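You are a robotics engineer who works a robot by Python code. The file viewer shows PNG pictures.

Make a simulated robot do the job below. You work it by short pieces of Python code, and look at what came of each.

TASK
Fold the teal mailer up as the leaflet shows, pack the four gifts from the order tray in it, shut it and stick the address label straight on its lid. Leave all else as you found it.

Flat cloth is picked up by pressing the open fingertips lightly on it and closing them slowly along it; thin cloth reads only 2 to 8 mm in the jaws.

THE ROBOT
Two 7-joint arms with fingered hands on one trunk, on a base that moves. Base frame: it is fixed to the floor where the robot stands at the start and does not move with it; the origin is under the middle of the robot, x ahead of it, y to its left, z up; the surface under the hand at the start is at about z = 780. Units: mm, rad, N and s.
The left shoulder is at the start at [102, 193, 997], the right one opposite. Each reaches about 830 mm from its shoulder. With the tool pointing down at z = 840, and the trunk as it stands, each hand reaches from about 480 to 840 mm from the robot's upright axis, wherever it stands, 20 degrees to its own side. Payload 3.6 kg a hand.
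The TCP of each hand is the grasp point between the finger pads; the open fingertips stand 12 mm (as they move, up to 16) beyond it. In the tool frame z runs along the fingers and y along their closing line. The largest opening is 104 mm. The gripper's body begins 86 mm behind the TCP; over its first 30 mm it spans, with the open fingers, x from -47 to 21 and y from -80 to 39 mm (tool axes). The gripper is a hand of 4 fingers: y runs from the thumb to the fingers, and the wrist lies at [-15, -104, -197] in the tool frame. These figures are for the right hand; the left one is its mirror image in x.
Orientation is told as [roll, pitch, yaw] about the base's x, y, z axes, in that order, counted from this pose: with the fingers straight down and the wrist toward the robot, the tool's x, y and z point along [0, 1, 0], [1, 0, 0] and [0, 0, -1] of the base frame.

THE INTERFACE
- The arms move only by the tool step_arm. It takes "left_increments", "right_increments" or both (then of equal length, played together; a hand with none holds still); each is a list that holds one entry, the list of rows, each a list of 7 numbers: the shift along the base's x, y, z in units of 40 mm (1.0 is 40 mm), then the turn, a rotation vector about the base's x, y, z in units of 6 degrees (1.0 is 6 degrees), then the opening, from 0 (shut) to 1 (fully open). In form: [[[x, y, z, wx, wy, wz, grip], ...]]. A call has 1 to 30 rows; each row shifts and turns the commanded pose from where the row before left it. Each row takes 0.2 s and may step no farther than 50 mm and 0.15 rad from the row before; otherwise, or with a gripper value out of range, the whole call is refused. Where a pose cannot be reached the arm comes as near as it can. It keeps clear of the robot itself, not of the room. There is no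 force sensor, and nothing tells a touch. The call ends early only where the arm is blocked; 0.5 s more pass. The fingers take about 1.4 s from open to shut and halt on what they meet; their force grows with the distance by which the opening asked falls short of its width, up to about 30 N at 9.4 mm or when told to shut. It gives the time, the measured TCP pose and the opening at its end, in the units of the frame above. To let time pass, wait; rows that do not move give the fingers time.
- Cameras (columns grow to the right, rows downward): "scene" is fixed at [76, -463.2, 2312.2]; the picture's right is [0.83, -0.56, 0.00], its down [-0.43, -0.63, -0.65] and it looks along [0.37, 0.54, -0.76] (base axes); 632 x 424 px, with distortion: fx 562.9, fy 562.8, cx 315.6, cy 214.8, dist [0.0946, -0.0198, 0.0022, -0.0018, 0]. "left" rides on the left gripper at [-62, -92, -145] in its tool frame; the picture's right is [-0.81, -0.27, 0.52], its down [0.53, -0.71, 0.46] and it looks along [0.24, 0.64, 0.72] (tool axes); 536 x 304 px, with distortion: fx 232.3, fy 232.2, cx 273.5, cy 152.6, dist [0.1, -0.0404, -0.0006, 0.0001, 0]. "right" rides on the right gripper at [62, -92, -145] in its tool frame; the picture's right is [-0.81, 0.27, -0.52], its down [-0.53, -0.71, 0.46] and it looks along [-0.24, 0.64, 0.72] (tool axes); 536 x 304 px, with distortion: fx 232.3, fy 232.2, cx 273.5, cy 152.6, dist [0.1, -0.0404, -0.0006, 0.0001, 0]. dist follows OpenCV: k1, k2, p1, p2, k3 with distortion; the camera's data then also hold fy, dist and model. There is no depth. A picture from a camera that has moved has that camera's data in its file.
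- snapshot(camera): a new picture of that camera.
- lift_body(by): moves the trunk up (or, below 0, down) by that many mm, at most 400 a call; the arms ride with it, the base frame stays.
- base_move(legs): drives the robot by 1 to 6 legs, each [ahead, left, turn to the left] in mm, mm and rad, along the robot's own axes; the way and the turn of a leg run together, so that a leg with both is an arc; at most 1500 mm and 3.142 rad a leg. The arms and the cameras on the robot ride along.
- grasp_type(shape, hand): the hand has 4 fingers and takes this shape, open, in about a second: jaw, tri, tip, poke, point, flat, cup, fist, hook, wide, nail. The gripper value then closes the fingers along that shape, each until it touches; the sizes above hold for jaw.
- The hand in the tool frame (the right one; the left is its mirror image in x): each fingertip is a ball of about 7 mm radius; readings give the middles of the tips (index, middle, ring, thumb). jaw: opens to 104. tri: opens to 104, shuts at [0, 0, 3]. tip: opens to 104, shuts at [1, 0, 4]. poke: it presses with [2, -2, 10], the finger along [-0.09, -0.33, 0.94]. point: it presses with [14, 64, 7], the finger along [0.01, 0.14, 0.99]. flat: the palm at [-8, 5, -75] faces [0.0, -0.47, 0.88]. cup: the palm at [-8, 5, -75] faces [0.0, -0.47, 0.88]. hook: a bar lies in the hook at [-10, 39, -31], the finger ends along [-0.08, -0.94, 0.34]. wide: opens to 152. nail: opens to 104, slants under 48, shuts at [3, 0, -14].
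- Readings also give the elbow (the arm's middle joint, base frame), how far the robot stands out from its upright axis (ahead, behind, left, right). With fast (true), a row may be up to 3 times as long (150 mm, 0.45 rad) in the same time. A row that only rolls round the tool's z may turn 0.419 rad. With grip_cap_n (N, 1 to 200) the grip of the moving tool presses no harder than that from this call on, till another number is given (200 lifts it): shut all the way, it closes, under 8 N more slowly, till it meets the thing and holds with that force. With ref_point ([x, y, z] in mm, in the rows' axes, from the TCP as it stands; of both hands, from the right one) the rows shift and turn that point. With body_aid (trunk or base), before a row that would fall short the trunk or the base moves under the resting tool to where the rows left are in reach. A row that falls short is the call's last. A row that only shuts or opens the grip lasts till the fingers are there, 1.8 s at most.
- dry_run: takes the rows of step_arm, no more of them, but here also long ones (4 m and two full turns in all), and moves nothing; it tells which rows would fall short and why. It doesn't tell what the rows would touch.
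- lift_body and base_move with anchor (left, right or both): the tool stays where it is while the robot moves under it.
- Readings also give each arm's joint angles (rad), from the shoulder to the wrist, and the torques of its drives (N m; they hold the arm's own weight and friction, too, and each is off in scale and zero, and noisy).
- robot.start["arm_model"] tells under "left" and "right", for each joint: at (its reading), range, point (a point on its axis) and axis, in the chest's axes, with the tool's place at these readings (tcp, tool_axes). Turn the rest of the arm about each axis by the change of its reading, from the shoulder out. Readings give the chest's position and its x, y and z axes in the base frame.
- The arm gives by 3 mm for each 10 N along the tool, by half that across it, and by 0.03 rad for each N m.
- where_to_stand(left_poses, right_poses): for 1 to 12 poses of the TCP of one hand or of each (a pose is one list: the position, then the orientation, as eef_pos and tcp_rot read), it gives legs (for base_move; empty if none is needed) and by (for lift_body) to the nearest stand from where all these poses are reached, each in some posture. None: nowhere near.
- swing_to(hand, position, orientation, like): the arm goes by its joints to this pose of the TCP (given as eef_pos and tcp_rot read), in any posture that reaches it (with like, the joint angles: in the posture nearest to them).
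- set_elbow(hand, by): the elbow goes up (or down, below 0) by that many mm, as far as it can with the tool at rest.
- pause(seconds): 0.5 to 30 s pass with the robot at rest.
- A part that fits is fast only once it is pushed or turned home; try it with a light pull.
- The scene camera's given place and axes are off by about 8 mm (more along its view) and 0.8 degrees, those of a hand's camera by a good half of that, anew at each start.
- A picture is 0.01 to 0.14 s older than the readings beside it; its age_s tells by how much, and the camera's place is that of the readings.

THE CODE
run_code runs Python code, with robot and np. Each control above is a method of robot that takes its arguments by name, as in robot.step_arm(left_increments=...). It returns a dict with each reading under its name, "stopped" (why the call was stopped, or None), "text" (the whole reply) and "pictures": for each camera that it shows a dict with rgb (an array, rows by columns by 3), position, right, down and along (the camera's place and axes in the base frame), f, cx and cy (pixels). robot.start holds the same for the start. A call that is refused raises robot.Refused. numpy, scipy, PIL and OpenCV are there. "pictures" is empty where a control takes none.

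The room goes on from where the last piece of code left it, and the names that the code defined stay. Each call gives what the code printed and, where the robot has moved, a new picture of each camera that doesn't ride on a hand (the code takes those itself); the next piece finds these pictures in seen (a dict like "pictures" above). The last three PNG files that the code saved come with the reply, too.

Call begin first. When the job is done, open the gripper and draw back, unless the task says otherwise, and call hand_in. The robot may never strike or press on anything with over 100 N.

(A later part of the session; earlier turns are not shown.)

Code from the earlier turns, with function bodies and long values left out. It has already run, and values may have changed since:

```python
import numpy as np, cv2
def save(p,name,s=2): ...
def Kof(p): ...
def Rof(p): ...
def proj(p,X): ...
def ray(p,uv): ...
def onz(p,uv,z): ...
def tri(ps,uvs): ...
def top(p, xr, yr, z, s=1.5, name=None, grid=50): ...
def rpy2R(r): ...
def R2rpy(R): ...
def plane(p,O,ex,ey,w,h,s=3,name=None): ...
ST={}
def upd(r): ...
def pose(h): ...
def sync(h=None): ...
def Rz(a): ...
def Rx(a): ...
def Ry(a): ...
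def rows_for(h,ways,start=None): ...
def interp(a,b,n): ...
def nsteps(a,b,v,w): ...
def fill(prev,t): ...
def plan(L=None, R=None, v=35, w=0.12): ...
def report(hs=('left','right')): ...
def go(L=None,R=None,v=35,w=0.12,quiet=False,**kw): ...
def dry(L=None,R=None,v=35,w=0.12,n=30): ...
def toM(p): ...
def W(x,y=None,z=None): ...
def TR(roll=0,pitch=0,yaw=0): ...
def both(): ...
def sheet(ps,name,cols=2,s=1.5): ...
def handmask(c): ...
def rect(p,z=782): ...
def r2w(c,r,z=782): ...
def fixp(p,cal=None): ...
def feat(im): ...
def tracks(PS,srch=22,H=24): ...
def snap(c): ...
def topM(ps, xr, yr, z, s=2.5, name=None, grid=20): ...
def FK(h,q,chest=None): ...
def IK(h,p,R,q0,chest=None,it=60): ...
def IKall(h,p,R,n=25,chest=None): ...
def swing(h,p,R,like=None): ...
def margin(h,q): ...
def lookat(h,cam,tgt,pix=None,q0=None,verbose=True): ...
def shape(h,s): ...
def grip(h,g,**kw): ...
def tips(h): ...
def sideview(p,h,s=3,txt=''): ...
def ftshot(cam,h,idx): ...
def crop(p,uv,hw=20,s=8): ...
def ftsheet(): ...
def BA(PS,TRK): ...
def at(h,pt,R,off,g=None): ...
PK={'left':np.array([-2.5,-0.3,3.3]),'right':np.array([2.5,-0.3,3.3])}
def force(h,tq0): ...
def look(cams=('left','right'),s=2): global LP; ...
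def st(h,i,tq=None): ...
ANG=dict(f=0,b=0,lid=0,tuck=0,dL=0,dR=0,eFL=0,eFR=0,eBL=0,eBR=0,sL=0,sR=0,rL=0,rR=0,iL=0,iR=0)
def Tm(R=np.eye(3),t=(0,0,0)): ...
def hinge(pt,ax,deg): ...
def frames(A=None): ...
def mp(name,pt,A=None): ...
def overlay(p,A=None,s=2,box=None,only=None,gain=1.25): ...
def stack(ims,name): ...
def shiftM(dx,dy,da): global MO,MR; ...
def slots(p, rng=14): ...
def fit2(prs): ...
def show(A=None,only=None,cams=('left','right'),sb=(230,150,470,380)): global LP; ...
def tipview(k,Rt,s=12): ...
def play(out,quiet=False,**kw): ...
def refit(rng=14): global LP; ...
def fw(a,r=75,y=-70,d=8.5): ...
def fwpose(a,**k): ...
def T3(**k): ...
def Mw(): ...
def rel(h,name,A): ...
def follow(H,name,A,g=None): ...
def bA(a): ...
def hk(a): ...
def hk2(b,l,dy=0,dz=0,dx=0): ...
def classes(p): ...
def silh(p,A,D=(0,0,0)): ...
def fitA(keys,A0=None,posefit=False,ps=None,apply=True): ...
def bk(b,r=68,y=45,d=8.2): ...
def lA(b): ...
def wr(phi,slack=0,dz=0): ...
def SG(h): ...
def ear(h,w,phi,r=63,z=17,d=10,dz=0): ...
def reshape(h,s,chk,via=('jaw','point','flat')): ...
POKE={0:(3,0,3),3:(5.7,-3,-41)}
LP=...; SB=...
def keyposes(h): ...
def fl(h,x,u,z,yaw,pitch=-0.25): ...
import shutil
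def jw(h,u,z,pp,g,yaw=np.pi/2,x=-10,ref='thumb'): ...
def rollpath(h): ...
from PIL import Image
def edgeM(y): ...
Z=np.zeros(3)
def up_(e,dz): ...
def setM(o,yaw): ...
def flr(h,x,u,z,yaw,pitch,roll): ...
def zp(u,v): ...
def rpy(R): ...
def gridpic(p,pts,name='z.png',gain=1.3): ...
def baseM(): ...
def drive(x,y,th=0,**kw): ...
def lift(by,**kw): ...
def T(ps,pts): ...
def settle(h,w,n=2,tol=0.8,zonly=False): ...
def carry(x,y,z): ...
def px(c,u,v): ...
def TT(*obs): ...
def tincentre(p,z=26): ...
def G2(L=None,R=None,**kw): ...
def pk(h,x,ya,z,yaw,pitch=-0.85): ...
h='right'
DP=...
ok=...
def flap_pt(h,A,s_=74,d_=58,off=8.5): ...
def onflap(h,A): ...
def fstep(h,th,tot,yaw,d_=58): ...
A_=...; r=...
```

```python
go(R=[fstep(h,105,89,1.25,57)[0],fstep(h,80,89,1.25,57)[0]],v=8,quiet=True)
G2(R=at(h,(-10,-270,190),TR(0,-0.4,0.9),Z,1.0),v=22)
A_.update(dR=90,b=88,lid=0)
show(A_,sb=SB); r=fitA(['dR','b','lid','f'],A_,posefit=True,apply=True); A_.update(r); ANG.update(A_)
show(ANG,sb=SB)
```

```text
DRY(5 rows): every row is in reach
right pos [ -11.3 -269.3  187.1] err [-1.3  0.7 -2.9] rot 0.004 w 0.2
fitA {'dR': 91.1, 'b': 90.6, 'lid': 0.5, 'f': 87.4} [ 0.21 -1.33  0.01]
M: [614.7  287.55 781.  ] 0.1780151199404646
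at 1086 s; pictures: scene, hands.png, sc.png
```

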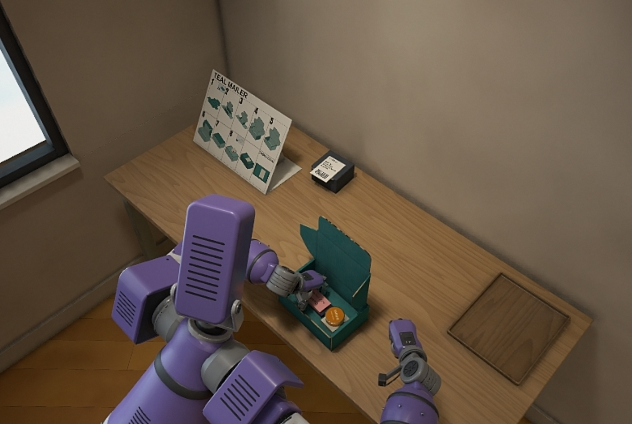

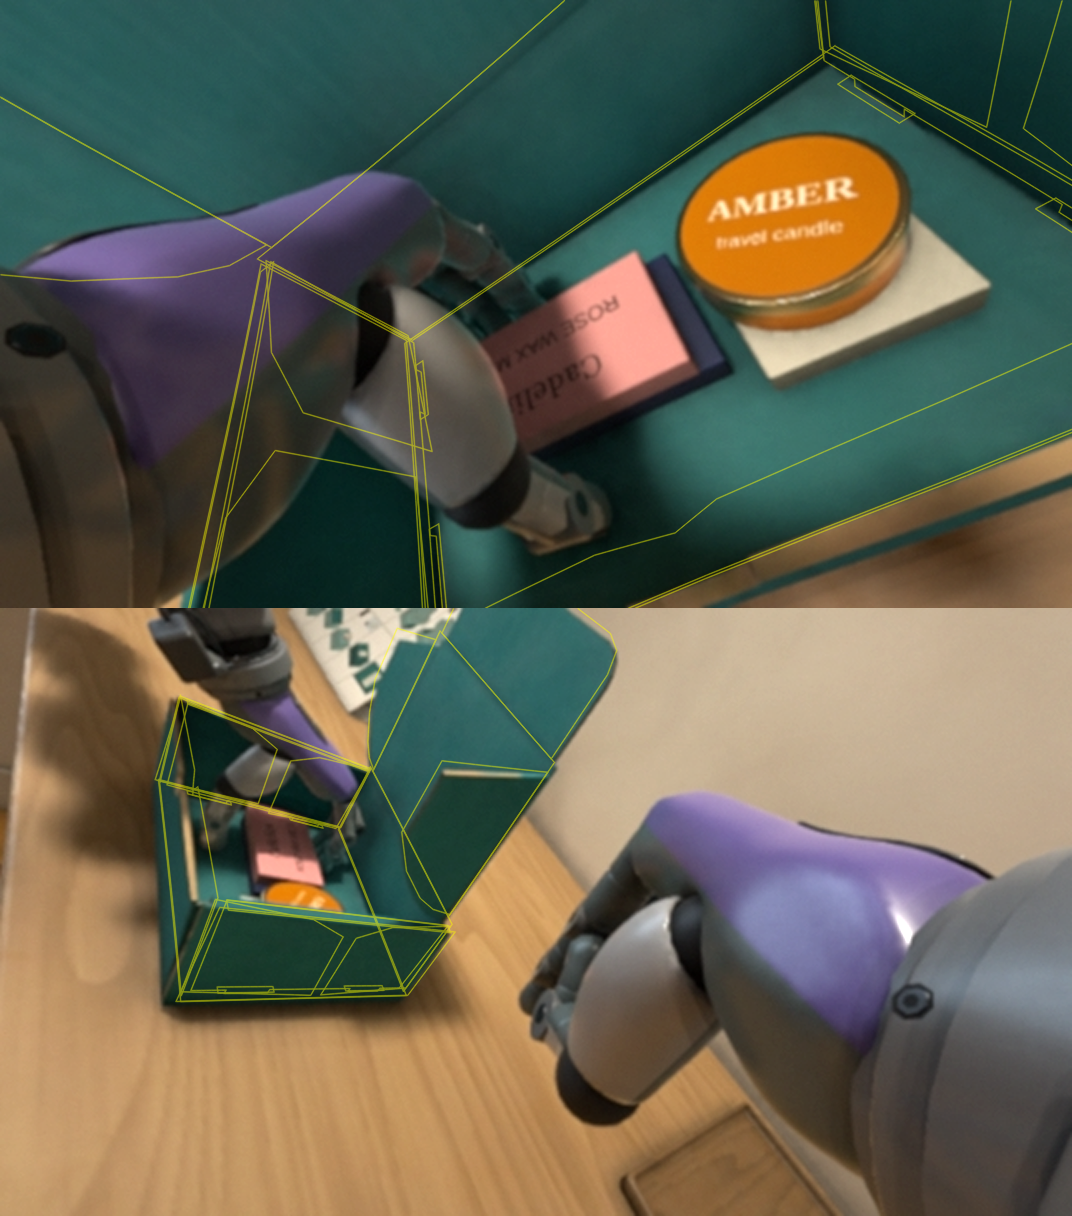

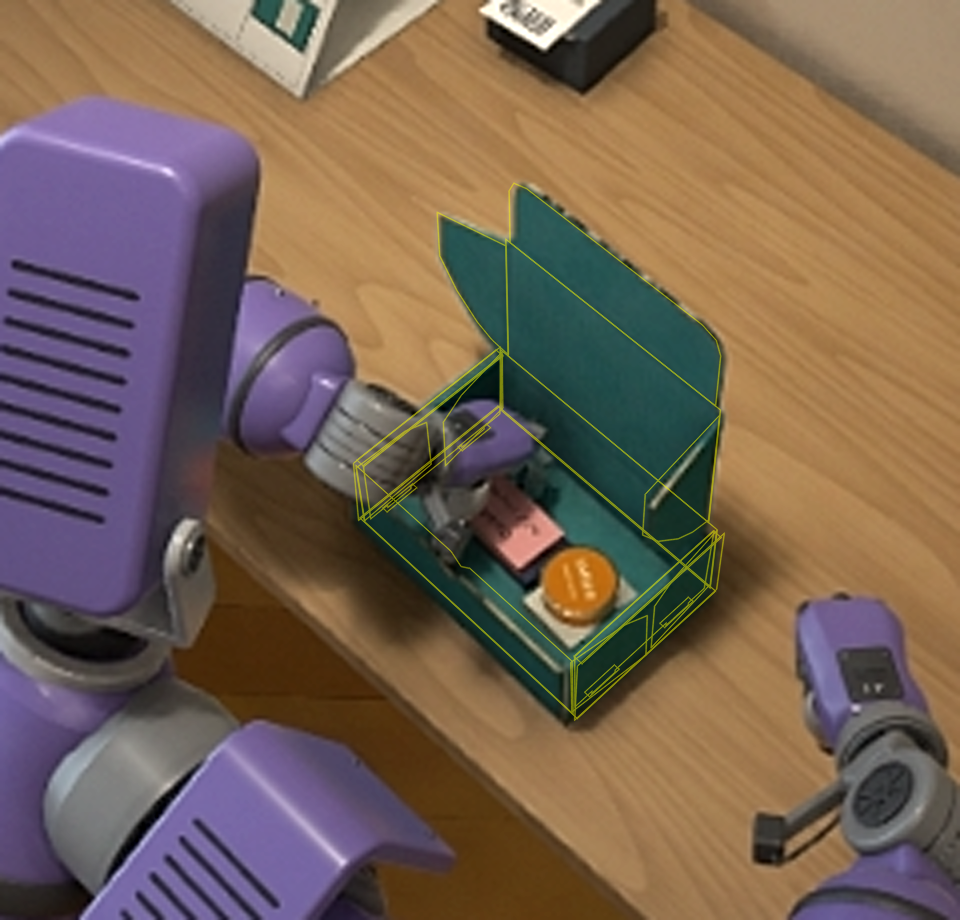

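```python
from scipy.optimize import least_squares
CN={'l':'left','r':'right','s':'scene'}
def pfit(obs,keys,A0,pose=True):
    """obs: (cam,(u,v),point) point=(x,y,z) in M or (panel,(fx,fy))"""
    def res(v):
        A=dict(A0); A.update(dict(zip(keys,v[3:]))); out=[]
        dx,dy,da=v[:3] if pose else (0,0,0)
        for c_,uv,pt in obs:
            X=np.array(mp(pt[0],pt[1],A)) if isinstance(pt[0],str) else np.array(pt,float)
            X=Rz(da)@X+[dx,dy,0]
            out+=list(np.array(proj(LP[CN[c_]],W(*X))).ravel()-np.array(px(CN[c_],*uv)))
        return np.array(out+list(1e-3*v[:3]))
    s=least_squares(res,np.r_[0,0,0,[A0[k] for k in keys]],loss='soft_l1',f_scale=1.0)
    print('pose',s.x[:3].round(3),dict(zip(keys,s.x[3:].round(1))),'res',np.round(np.linalg.norm(s.fun[:-3].reshape(-1,2),axis=1),1))
    if pose: shiftM(*s.x[:3])
    return dict(zip(keys,[float(x) for x in s.x[3:].round(1)]))
obs=[('r',(166,1005),(-78,-121.5,0)),('r',(407,1003),(78,-121.5,0)),('r',(455,935),(78,-121.5,83)),('r',(203,907),(-78,-121.5,83)),
('s',(567,726),(-78,-121.5,0)),('s',(715,595),(78,-121.5,0)),('l',(832,67),(74.5,-110,3)),
('r',(444,773),('dR',(280,-179.5))),('s',(651,507),('dR',(280,-179.5))),('r',(555,767),('lid',(310,-106.5))),('s',(438,214),('dL',(280,179.5))),('r',(398,642),('dL',(280,179.5))),('r',(192,899),('f',(-160,-115)))]
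r=pfit(obs,['dR','b','lid','dL','f'],ANG); ANG.update(r)
show(ANG,sb=SB)
```

```text
pose [-2.91 -1.93 -0.03] {'dR': np.float64(87.4), 'b': np.float64(82.3), 'lid': np.float64(11.6), 'dL': np.float64(7.6), 'f': np.float64(84.2)} res [2.2 2.4 1.8 1.4 0.9 1.3 2.9 0.5 1.2 0.4 1.1 4.9 2.3]
M: [612.18 285.13 781.  ] 0.15129673742755778
at 1086 s; pictures: hands.png, sc.png
```

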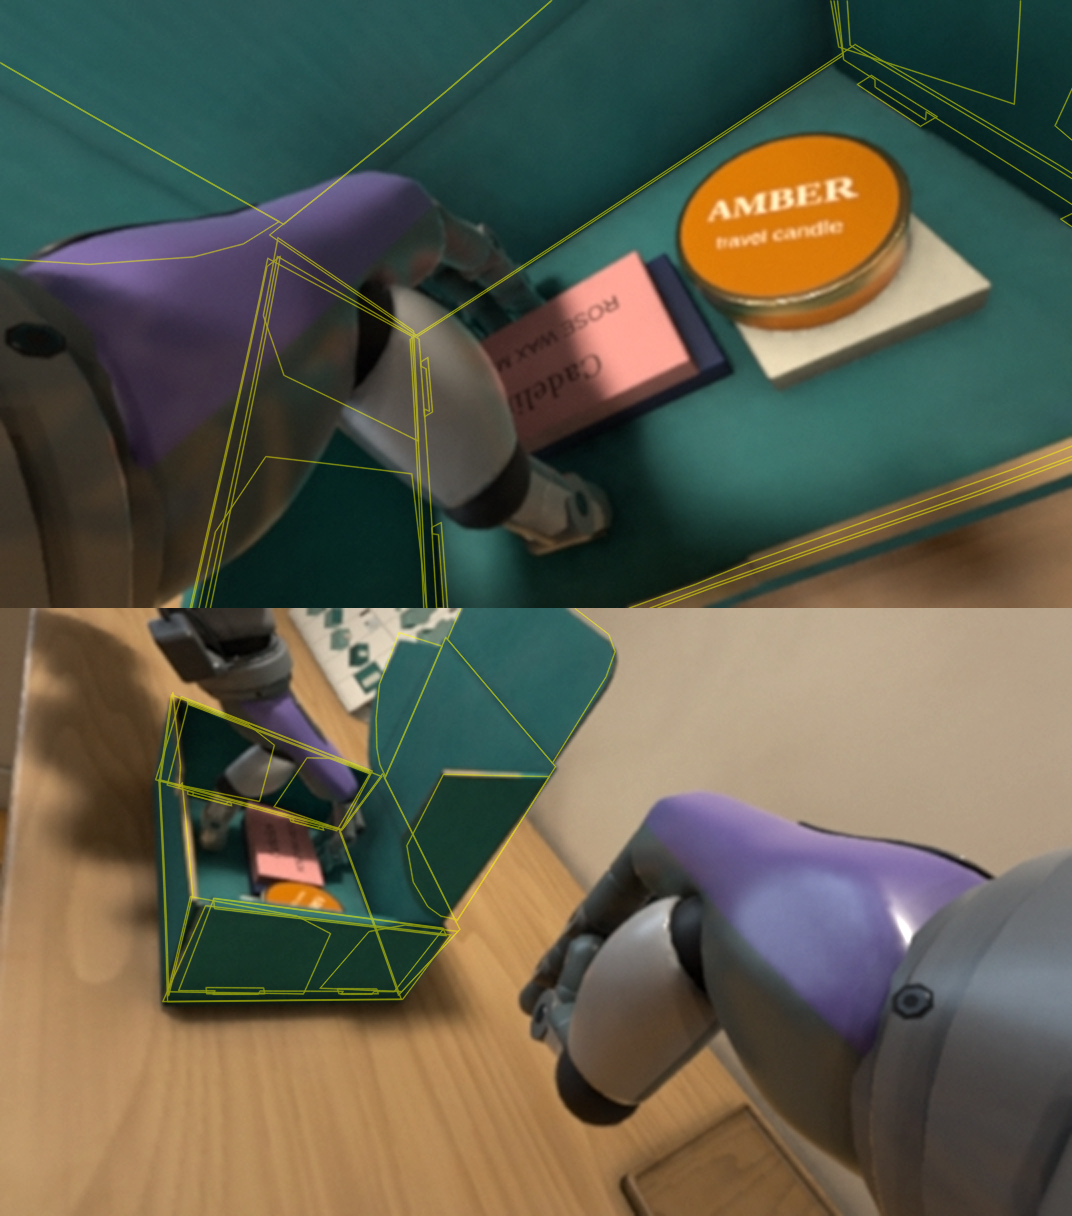

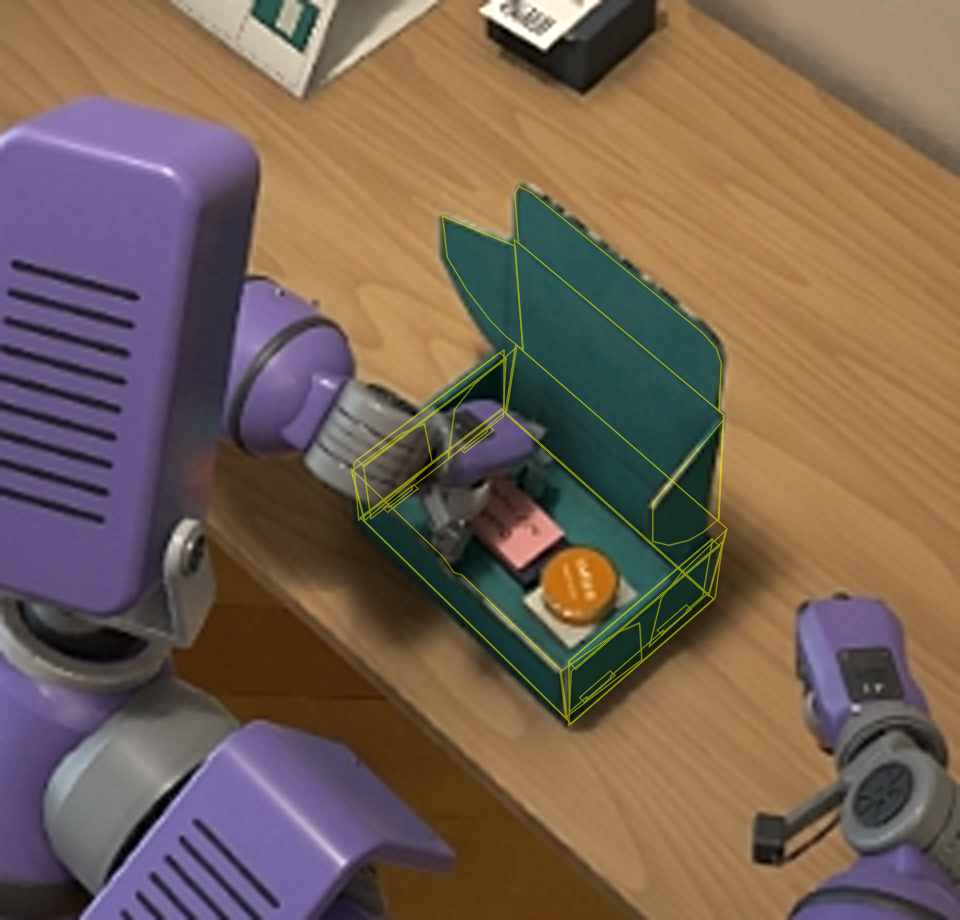

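```python
ANG.update(b=87,lid=4.5,dR=87.5,dL=4,f=85)
G2(L=[at('left',(-3,45,40),TR(),Z,0.7),at('left',(-12,45,135),TR(),Z,0.7),at('left',(-25,200,165),TR(0,0,-0.3),Z,0.7),at('left',(10,340,200),TR(0,-0.3,-1.0),Z,0.7)],v=28)
reshape('left','poke',POKE)
shape('right','jaw')
Pp=[at('right',(-90,-200,160),TR(0,-0.1,0.3),Z,0.8),at('right',(-80,-30,140),TR(0,0,0.0),Z,0.8),at('right',(-8,-8,125),TR(),Z,0.8)]
print(ST['right_joint angles'])
ok=dry(R=Pp+[at('right',(-1,-8,10),TR(),Z,0.8)],v=48,w=0.14)
show(ANG,sb=SB)
```

```text
DRY(13 rows): every row is in reach
left pos [  9.2 339.6 201.3] err [-0.8 -0.4  1.3] rot 0.006 w 72.1
poke ok None
[1.044, 1.717, -0.496, 2.063, 2.393, -0.613, -0.86]
DRY(14 rows): right hand would fall short: row 4, 5, 6, 7, 8, 9 (row 4: joint 4 at its end (1 is at the shoulder); short by 19.0 mm and 0.105 rad; another posture of the arm reaches the last pose; with body_aid the robot looks for a place from which the rows are in reach)
at 1094 s; pictures: scene, hands.png, sc.png
```

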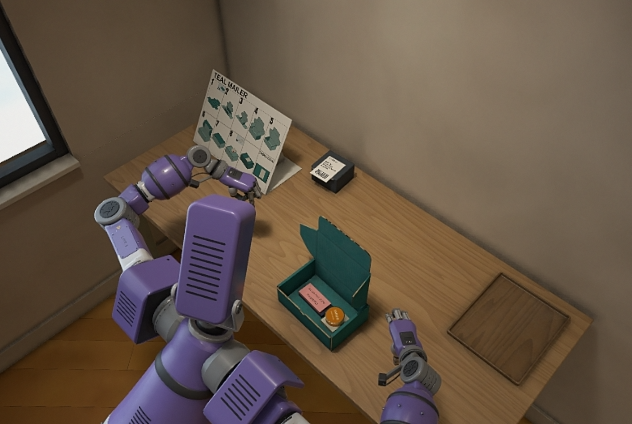

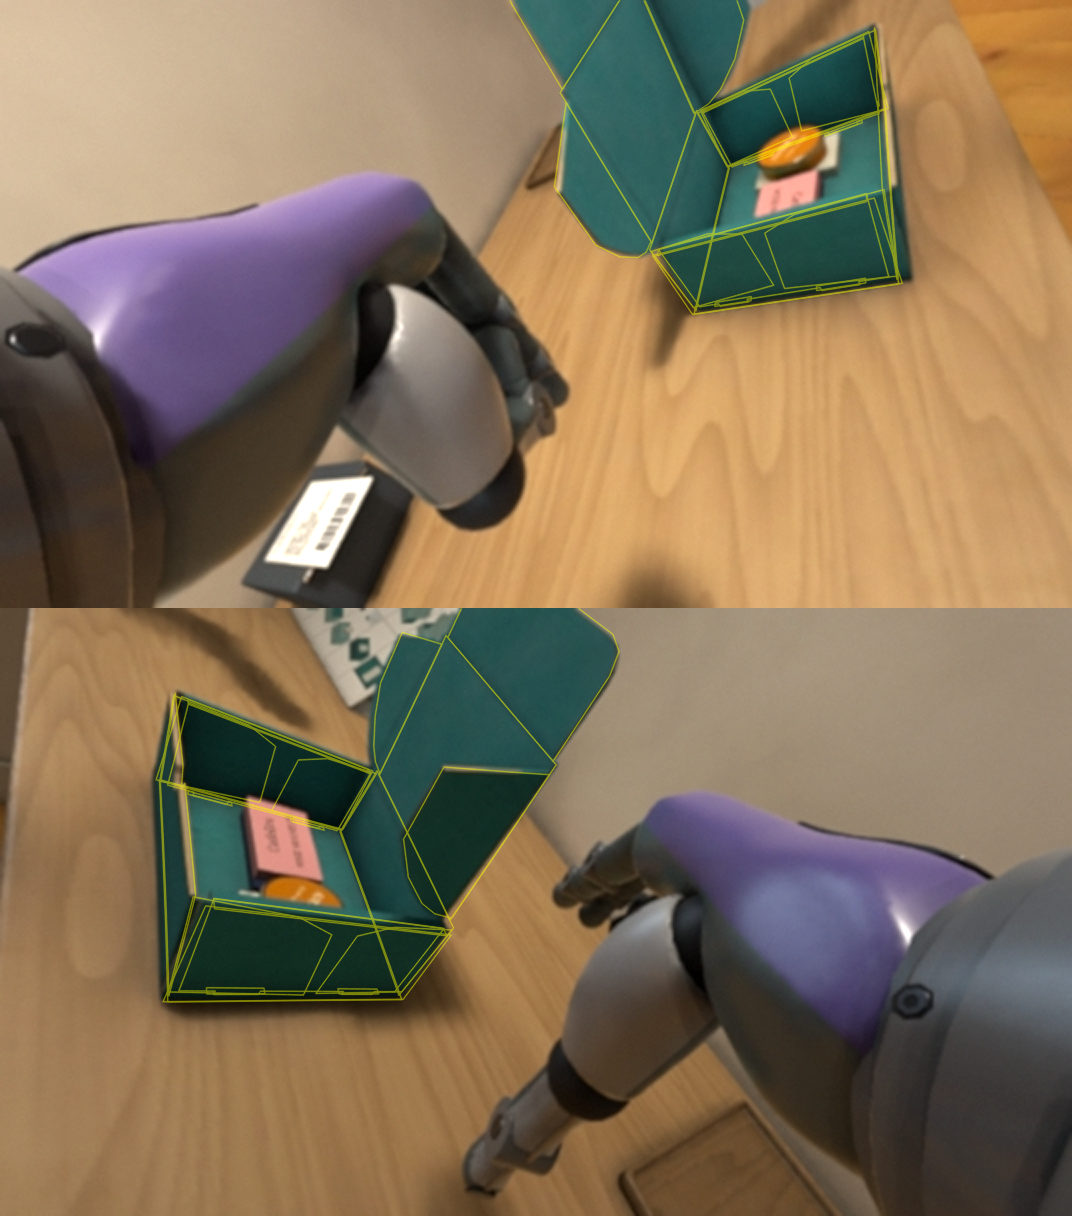

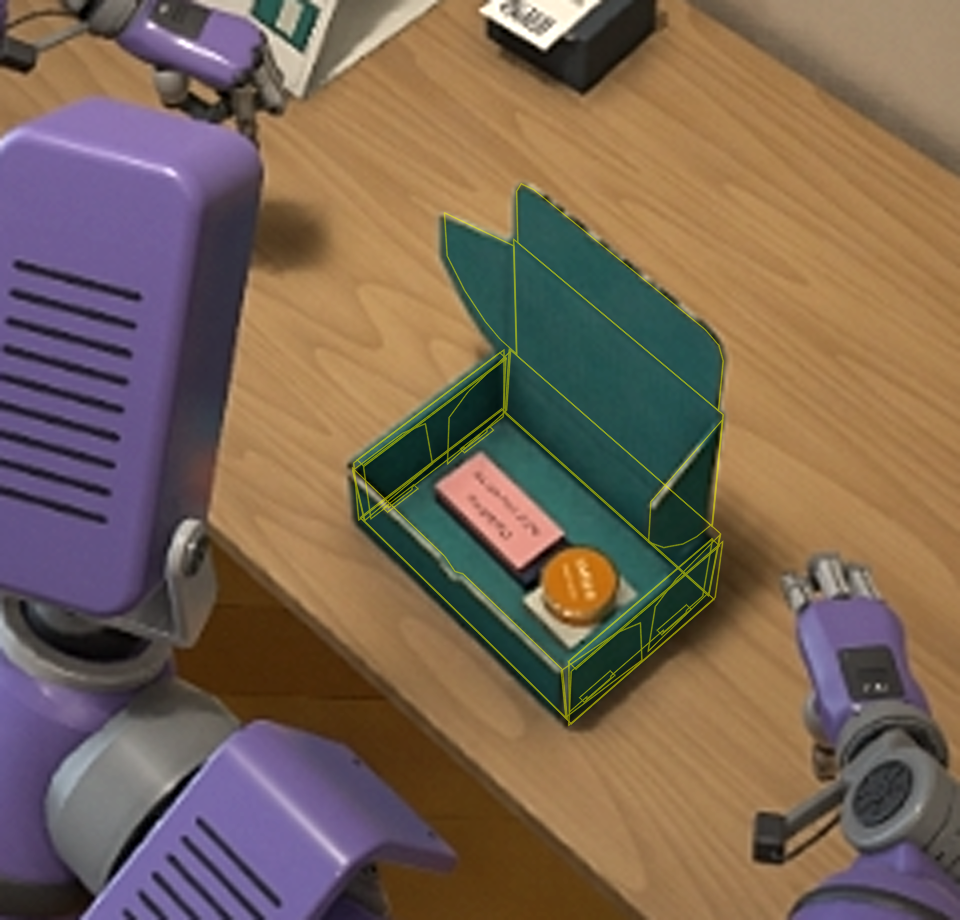

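```python
shiftM(-1,0,0.009)
end=[at('right',(-8,-8,125),TR(),Z,0.8),at('right',(-1,-8,10),TR(),Z,0.8)]
opts={'over':[at('right',(-20,-230,260),TR(0,0,0.3),Z,0.8),at('right',(-15,-10,255),TR(),Z,0.8)]+end,
'front':[at('right',(-70,-220,130),TR(0,0.25,0.2),Z,0.5),at('right',(-70,-120,120),TR(0,0.25,-0.2),Z,0.5),at('right',(-65,-20,120),TR(0,0.15,-0.1),Z,0.5)]+end}
for k,v in opts.items(): print(k,dry(R=v,v=48,w=0.14))
print(toM(np.array(ST['chest position'])),baseM())
```

```text
M: [611.19 284.98 781.  ] 0.1602967374275578
DRY(17 rows): right hand would fall short: row 11, 17 (row 11: joint 2 at its end (1 is at the shoulder); short by 22.0 mm and 0.035 rad; another posture of the arm reaches the last pose; with body_aid the robot looks for a place from which the rows are in reach)
over False
DRY(18 rows): right hand would fall short: row 13, 15, 18 (row 13: joint 2 at its end (1 is at the shoulder); short by 24.0 mm and 0.035 rad; another posture of the arm reaches the last pose; with body_aid the robot looks for a place from which the rows are in reach)
front False
[-412.13   -9.72  319.8 ] (array([-481.4 ,  -11.49]), np.float64(0.03870326257244222))
at 1094 s; pictures: scene
```

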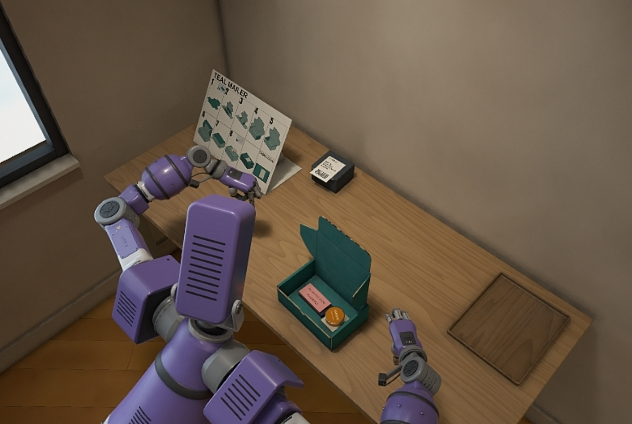

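```python
G2(R=at('right',(10,-400,220),TR(0,-0.2,0.5),Z,0.8),v=30)
wp=at('right',(10,-380,220),TR(0,0,0.0),Z,0.8)
swing('right',wp[0],wp[1],like=[1.3,0.7,-0.9,2.1,0.6,-1.6,1.0])
print(toM(np.array(ST['right_elbow'])))
for k,v in opts.items(): print(k,dry(R=v,v=48,w=0.14))
```

```text
DRY(4 rows): every row is in reach
right pos [   9.9 -398.5  217.3] err [-0.1  1.5 -2.7] rot 0.005 w 84.3
right pos [   9.9 -379.5  220.6] err [-0.1  0.5  0.6] rot 0.003 w 78.2
[1.189, 1.452, -0.182, 2.03, 1.347, -1.44, 0.51]
[-331.39 -510.93  293.9 ]
DRY(15 rows): every row is in reach
over True
DRY(16 rows): every row is in reach
front True
at 1098 s; pictures: scene
```

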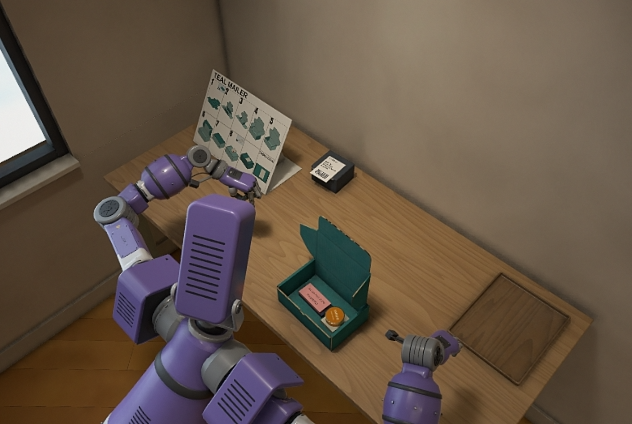

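```python
v=opts['over']
go(R=v[:3],v=25); print(toM(np.array(ST['right_elbow'])),ST['right_joint angles'])
go(R=at('right',(-2,-6,32),TR(),Z,0.82),v=18); print(tips('right').round(1))
go(R=at('right',(-2,-6,7),TR(),Z,0.82),v=5); print(tips('right').round(1),toM(np.array(ST['right_elbow'])))
h='left'
DP=[pk(h,108,235,160,1.55),pk(h,100,163,159,1.55),pk(h,70,163,159,1.5),pk(h,46,158,158,1.45),pk(h,28,143,157,1.4),pk(h,20,120,157,1.3),pk(h,24,90,157,1.25),pk(h,35,76,157,1.2)]
print(ST['left_joint angles'],dry(L=DP,v=45,w=0.14))
show(ANG,sb=SB)
```

```text
right pos [ -8.8  -8.5 123.5] err [-0.8 -0.5 -1.5] rot 0.003 w 84.4
[ -94.27 -314.36  334.8 ] [2.225, 0.483, -1.62, 2.183, 0.984, -1.63, 1.73]
right pos [-3.1 -4.9 31. ] err [-1.1  1.1 -1. ] rot 0.004 w 86.1
[[ 46.    1.1  27.4]
 [ 45.4 -16.1  27.3]
 [ 46.7 -31.4  30.6]
 [-53.1  -4.8  28.3]]
right pos [-1.7 -4.9 12.4] err [0.3 1.1 5.4] rot 0.008 w 85.2
[[ 47.5   1.1   9.2]
 [ 46.5 -15.6  10.4]
 [ 48.1 -31.4  12.4]
 [-52.7  -4.5   9. ]] [ -93.82 -300.25  267.3 ]
DRY(14 rows): every row is in reach
[1.738, 1.419, -0.963, 1.611, 2.26, -1.173, -0.955] True
at 1106 s; pictures: scene, hands.png, sc.png
```

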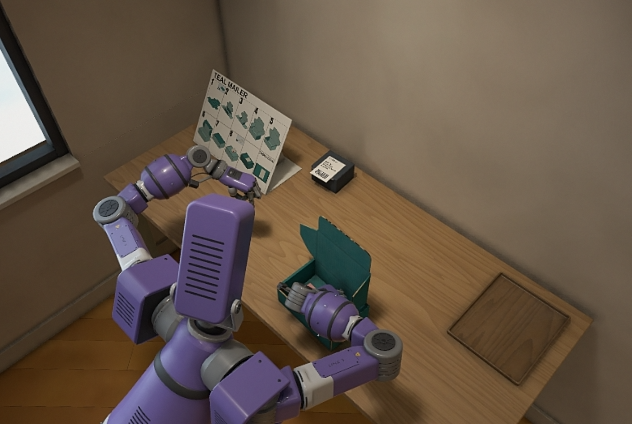

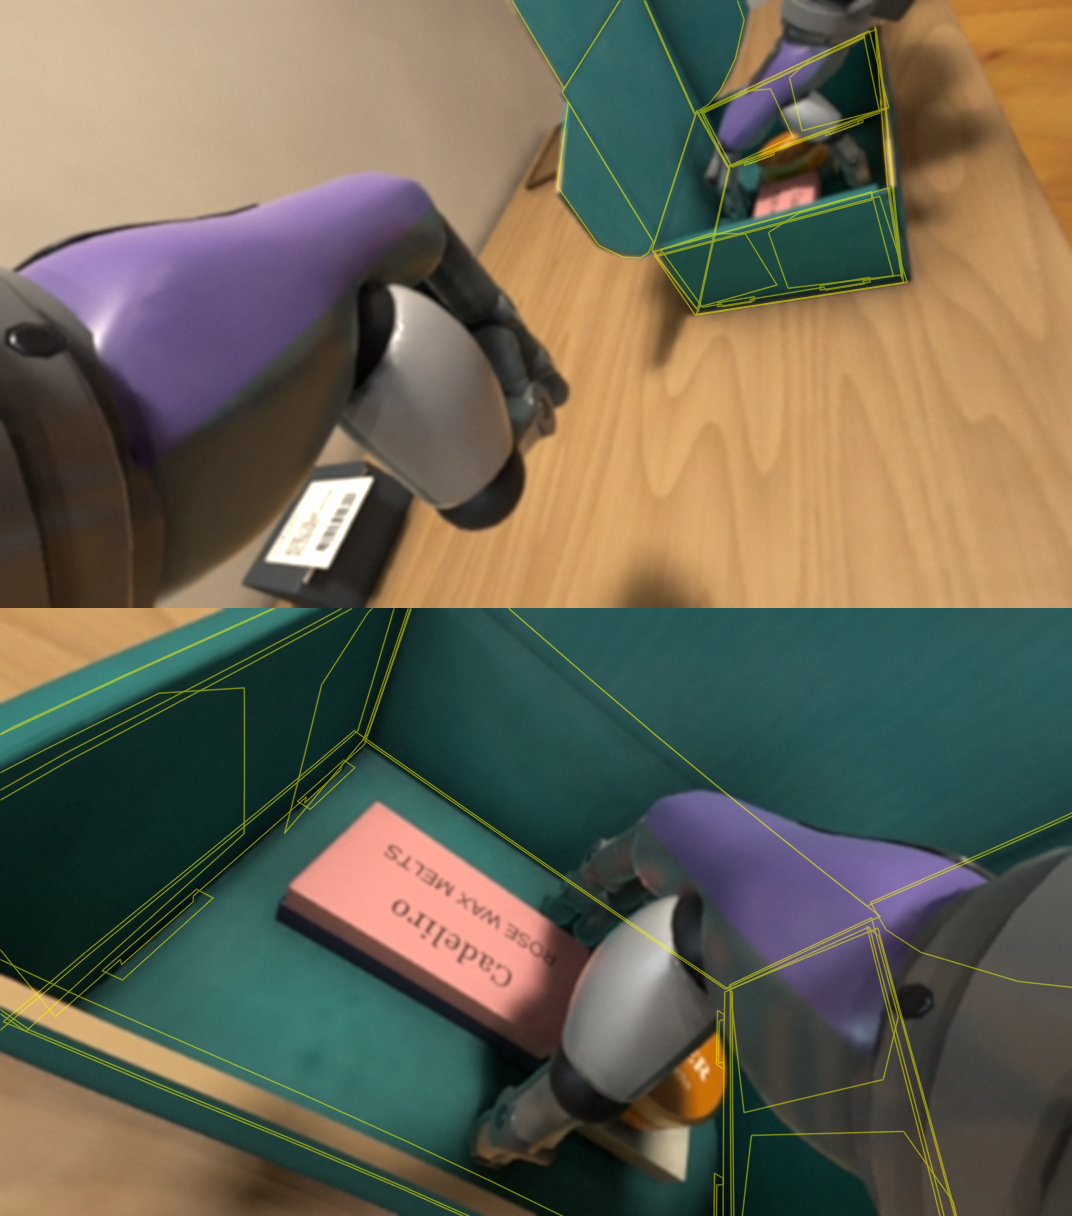

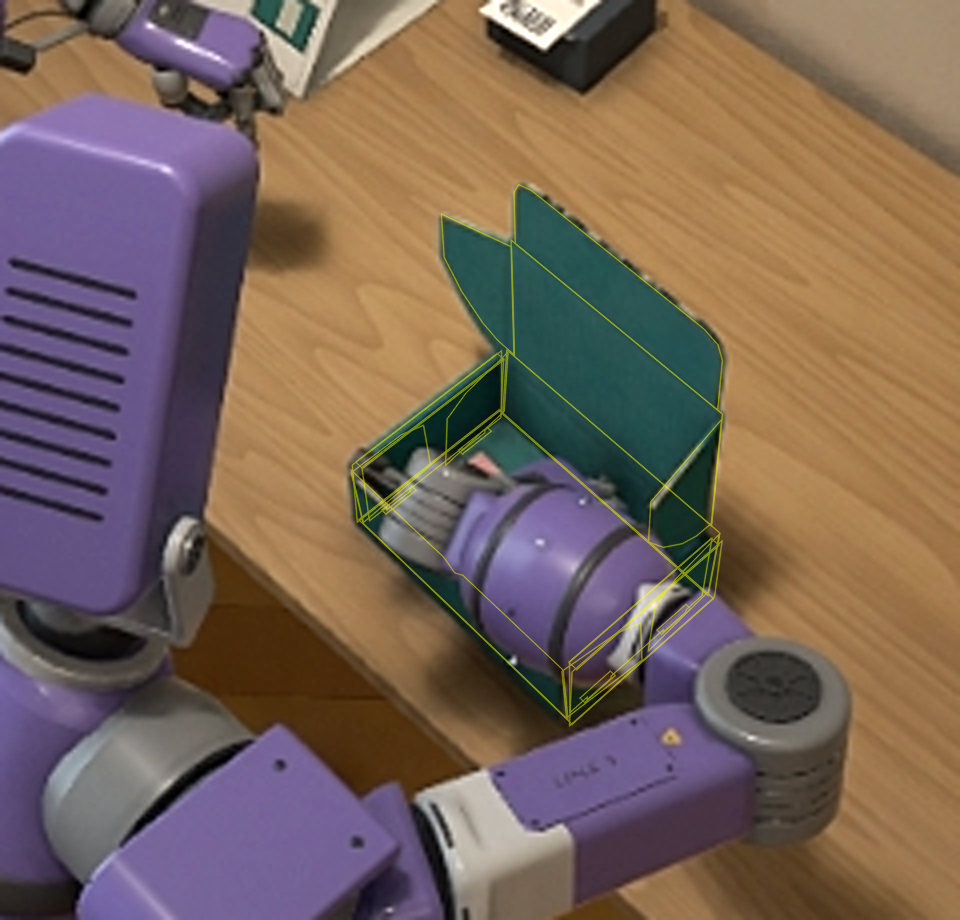

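```python
go(L=DP[:2],v=22); print(tips(h)[0].round(1))
def fstep(h,th,tot,yaw,d_=58,dz=0):
    A=dict(ANG); A['dL' if h=='left' else 'dR']=th; A['b']=min(89.5,max(84,tot-2)); A['lid']=tot-A['b']
    X=flap_pt(h,A,74,d_)[0]
    return pk(h,X[0],abs(X[1]),X[2]+dz,yaw),A,X
go(L=[DP[2]]+[fstep(h,*a_)[0] for a_ in [(27,103,1.45),(45,104,1.42),(65,100,1.35),(85,96,1.3)]],v=6)
A_=fstep(h,85,96,1.3)[1]
show(A_,sb=SB); print(tips(h)[0].round(1),onflap(h,A_))
```

```text
left pos [102.2 165.3 160.9] err [-0.2 -0.  -0.5] rot 0.004 w 0.0
[100.6 162.4 160.4]
left pos [ 13.1 122.4 156. ] err [-0.9  0.2 -0.5] rot 0.002 w 0.0
[ 11.4 119.8 154.5] [74.5 58.8  9. ]
at 1114 s; pictures: scene, hands.png, sc.png
```

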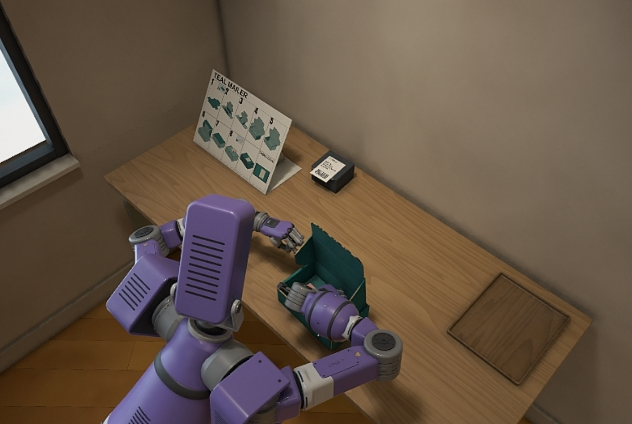

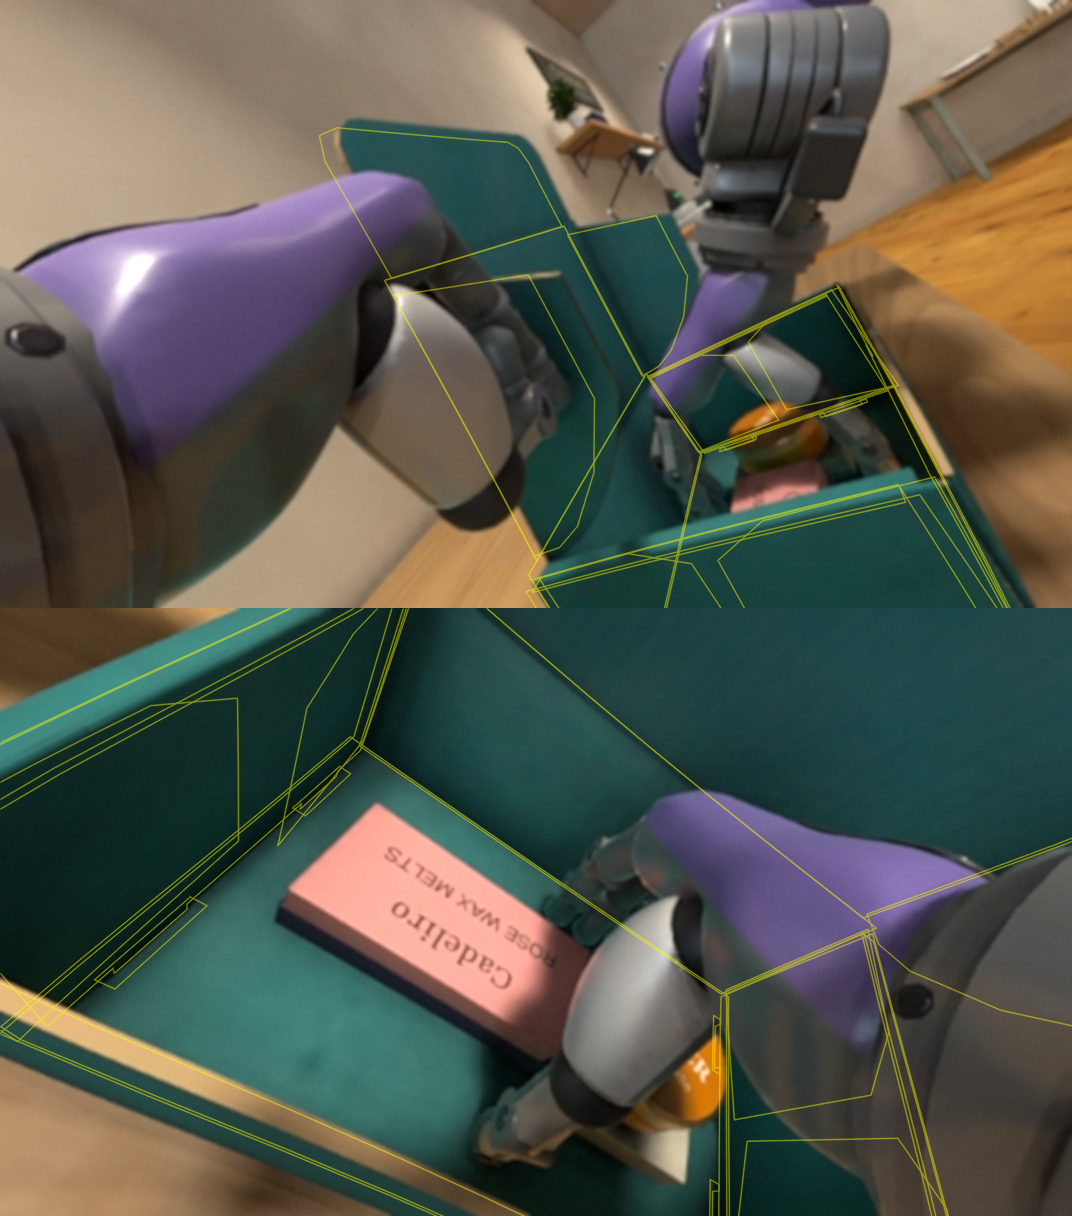

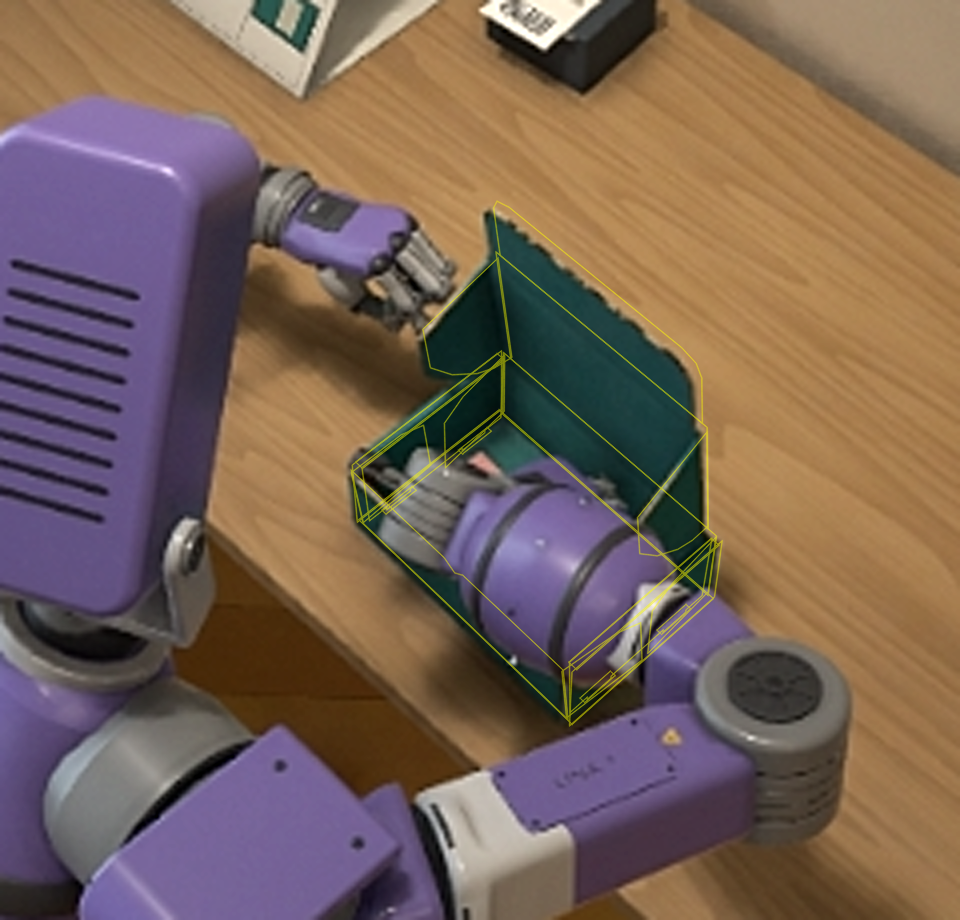

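```python
go(L=[fstep(h,*a_)[0] for a_ in [(100,96,1.28,57),(112,93,1.25,57),(125,91,1.22,57)]],v=5)
A_=fstep(h,125,91,1.3)[1]; print(tips(h)[0].round(1))
show(A_,sb=SB); shutil.copy('sc.png','sc_a.png')
go(L=[fstep(h,105,92,1.25,57)[0],fstep(h,80,92,1.25,57)[0]],v=8,quiet=True)
G2(L=at(h,(-40,230,190),TR(0,-0.4,-0.6),Z,1.0),v=22)
ANG.update(dL=90)
show(ANG,sb=SB); Image.open('sc_a.png').save('sc_a2.png')
```

```text
left pos [ 25.4  82.1 163. ] err [-1.2 -1.1  1. ] rot 0.008 w 0.0
[ 24.3  79.9 160.4]
DRY(6 rows): every row is in reach
left pos [-41.8 228.6 190.7] err [-1.8 -1.4  0.7] rot 0.006 w 0.0
at 1121 s; pictures: scene, hands.png, sc.png, sc_a2.png
```

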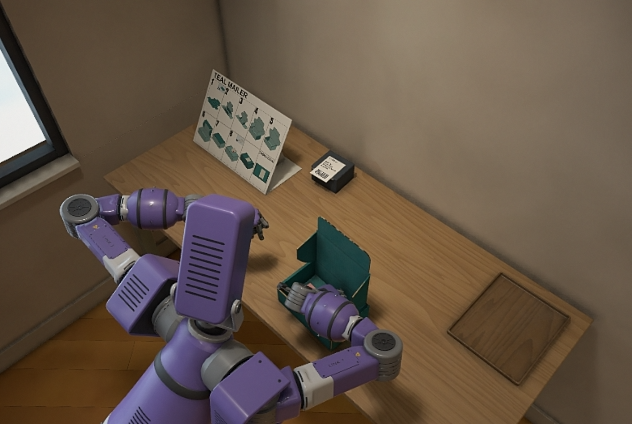

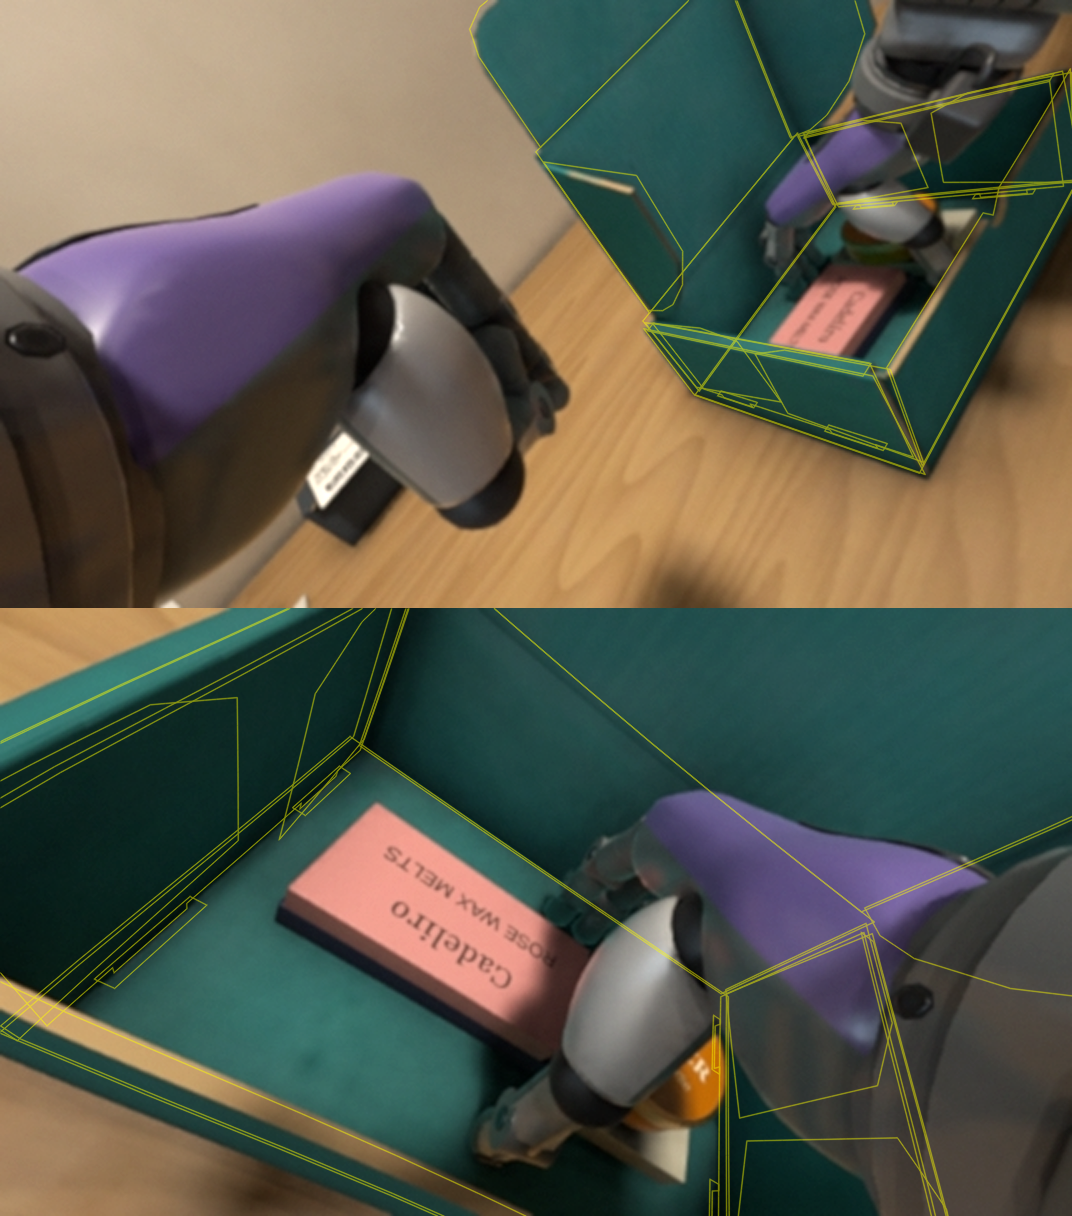

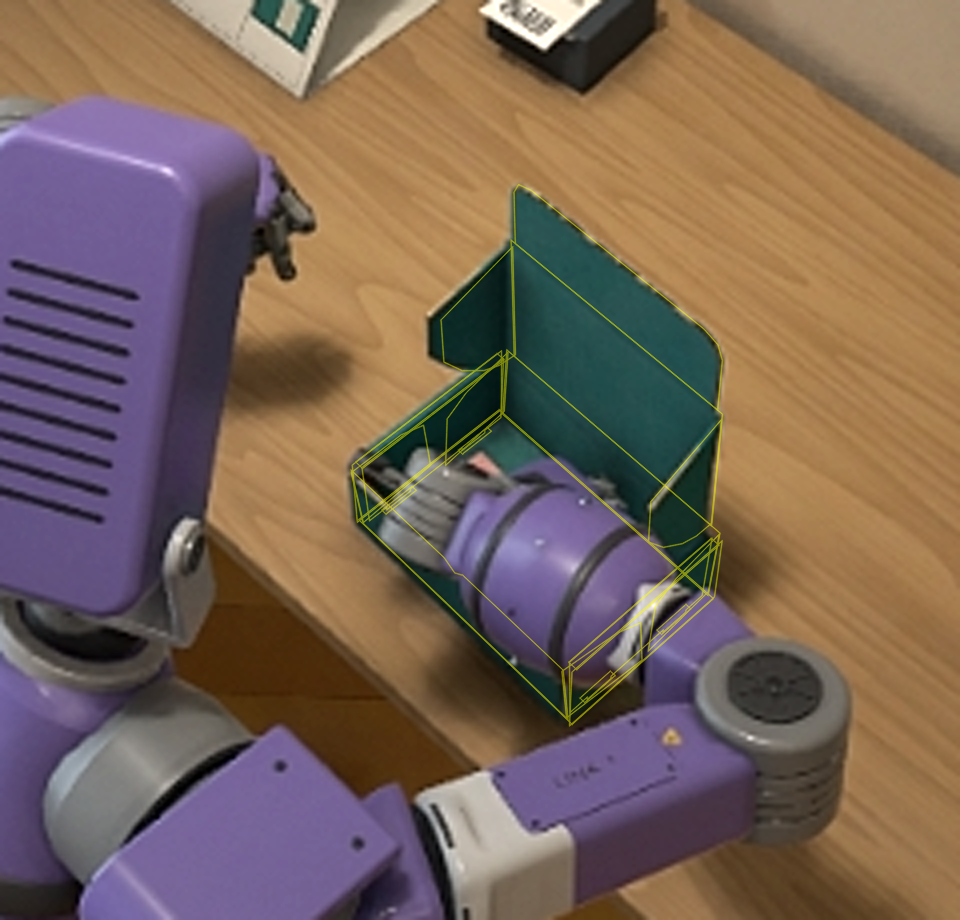

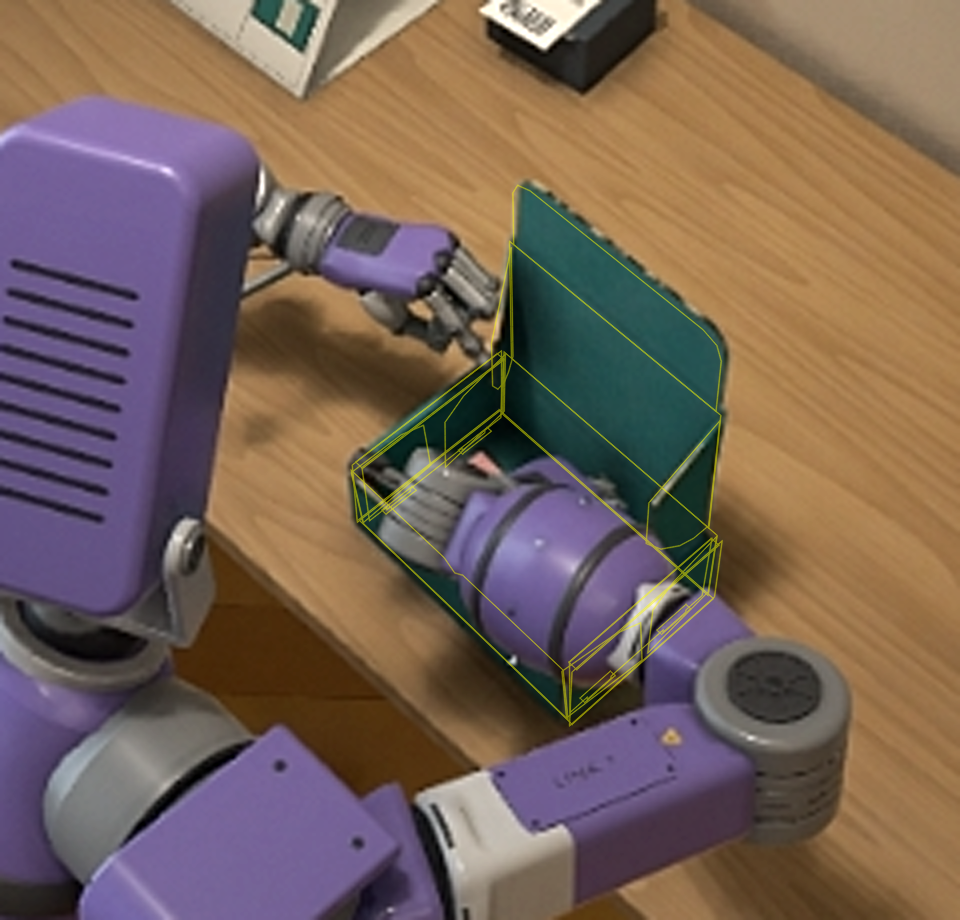

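```python
r=pfit([('l',(633,190),('dL',(280,179.5))),('s',(428,317),('dL',(280,179.5))),('l',(537,155),('lid',(310,106.5))),('s',(651,507),('dR',(280,-179.5)))],['dL','dR','lid'],ANG,pose=False); ANG.update(r)
go(L=[fstep(h,70,92,1.25,57)[0]],v=18,quiet=True)
go(L=[fstep(h,*a_)[0] for a_ in [(95,92,1.28,57),(112,91,1.25,57),(122,90,1.22,57),(128,90,1.2,57)]],v=6); print(tips(h)[0].round(1))
upd(robot.pause(seconds=2))
go(L=[fstep(h,115,91,1.25,57)[0],fstep(h,100,92,1.25,57)[0],fstep(h,80,92,1.25,57)[0]],v=4,quiet=True)
G2(L=at(h,(-40,230,190),TR(0,-0.4,-0.6),Z,1.0),v=22)
ANG.update(dL=90)
show(ANG,sb=SB)
```

```text
pose [0. 0. 0.] {'dL': np.float64(82.9), 'dR': np.float64(85.2), 'lid': np.float64(6.3)} res [0.7 0.3 2.6 0.5]
left pos [ 27.2  81.5 165.2] err [-3.6  0.9  2.3] rot 0.007 w 0.0
[ 26.5  78.  164. ]
DRY(6 rows): every row is in reach
left pos [-42.9 230.  192.9] err [-2.9  0.   2.9] rot 0.010 w 0.0
at 1132 s; pictures: scene, hands.png, sc.png
```

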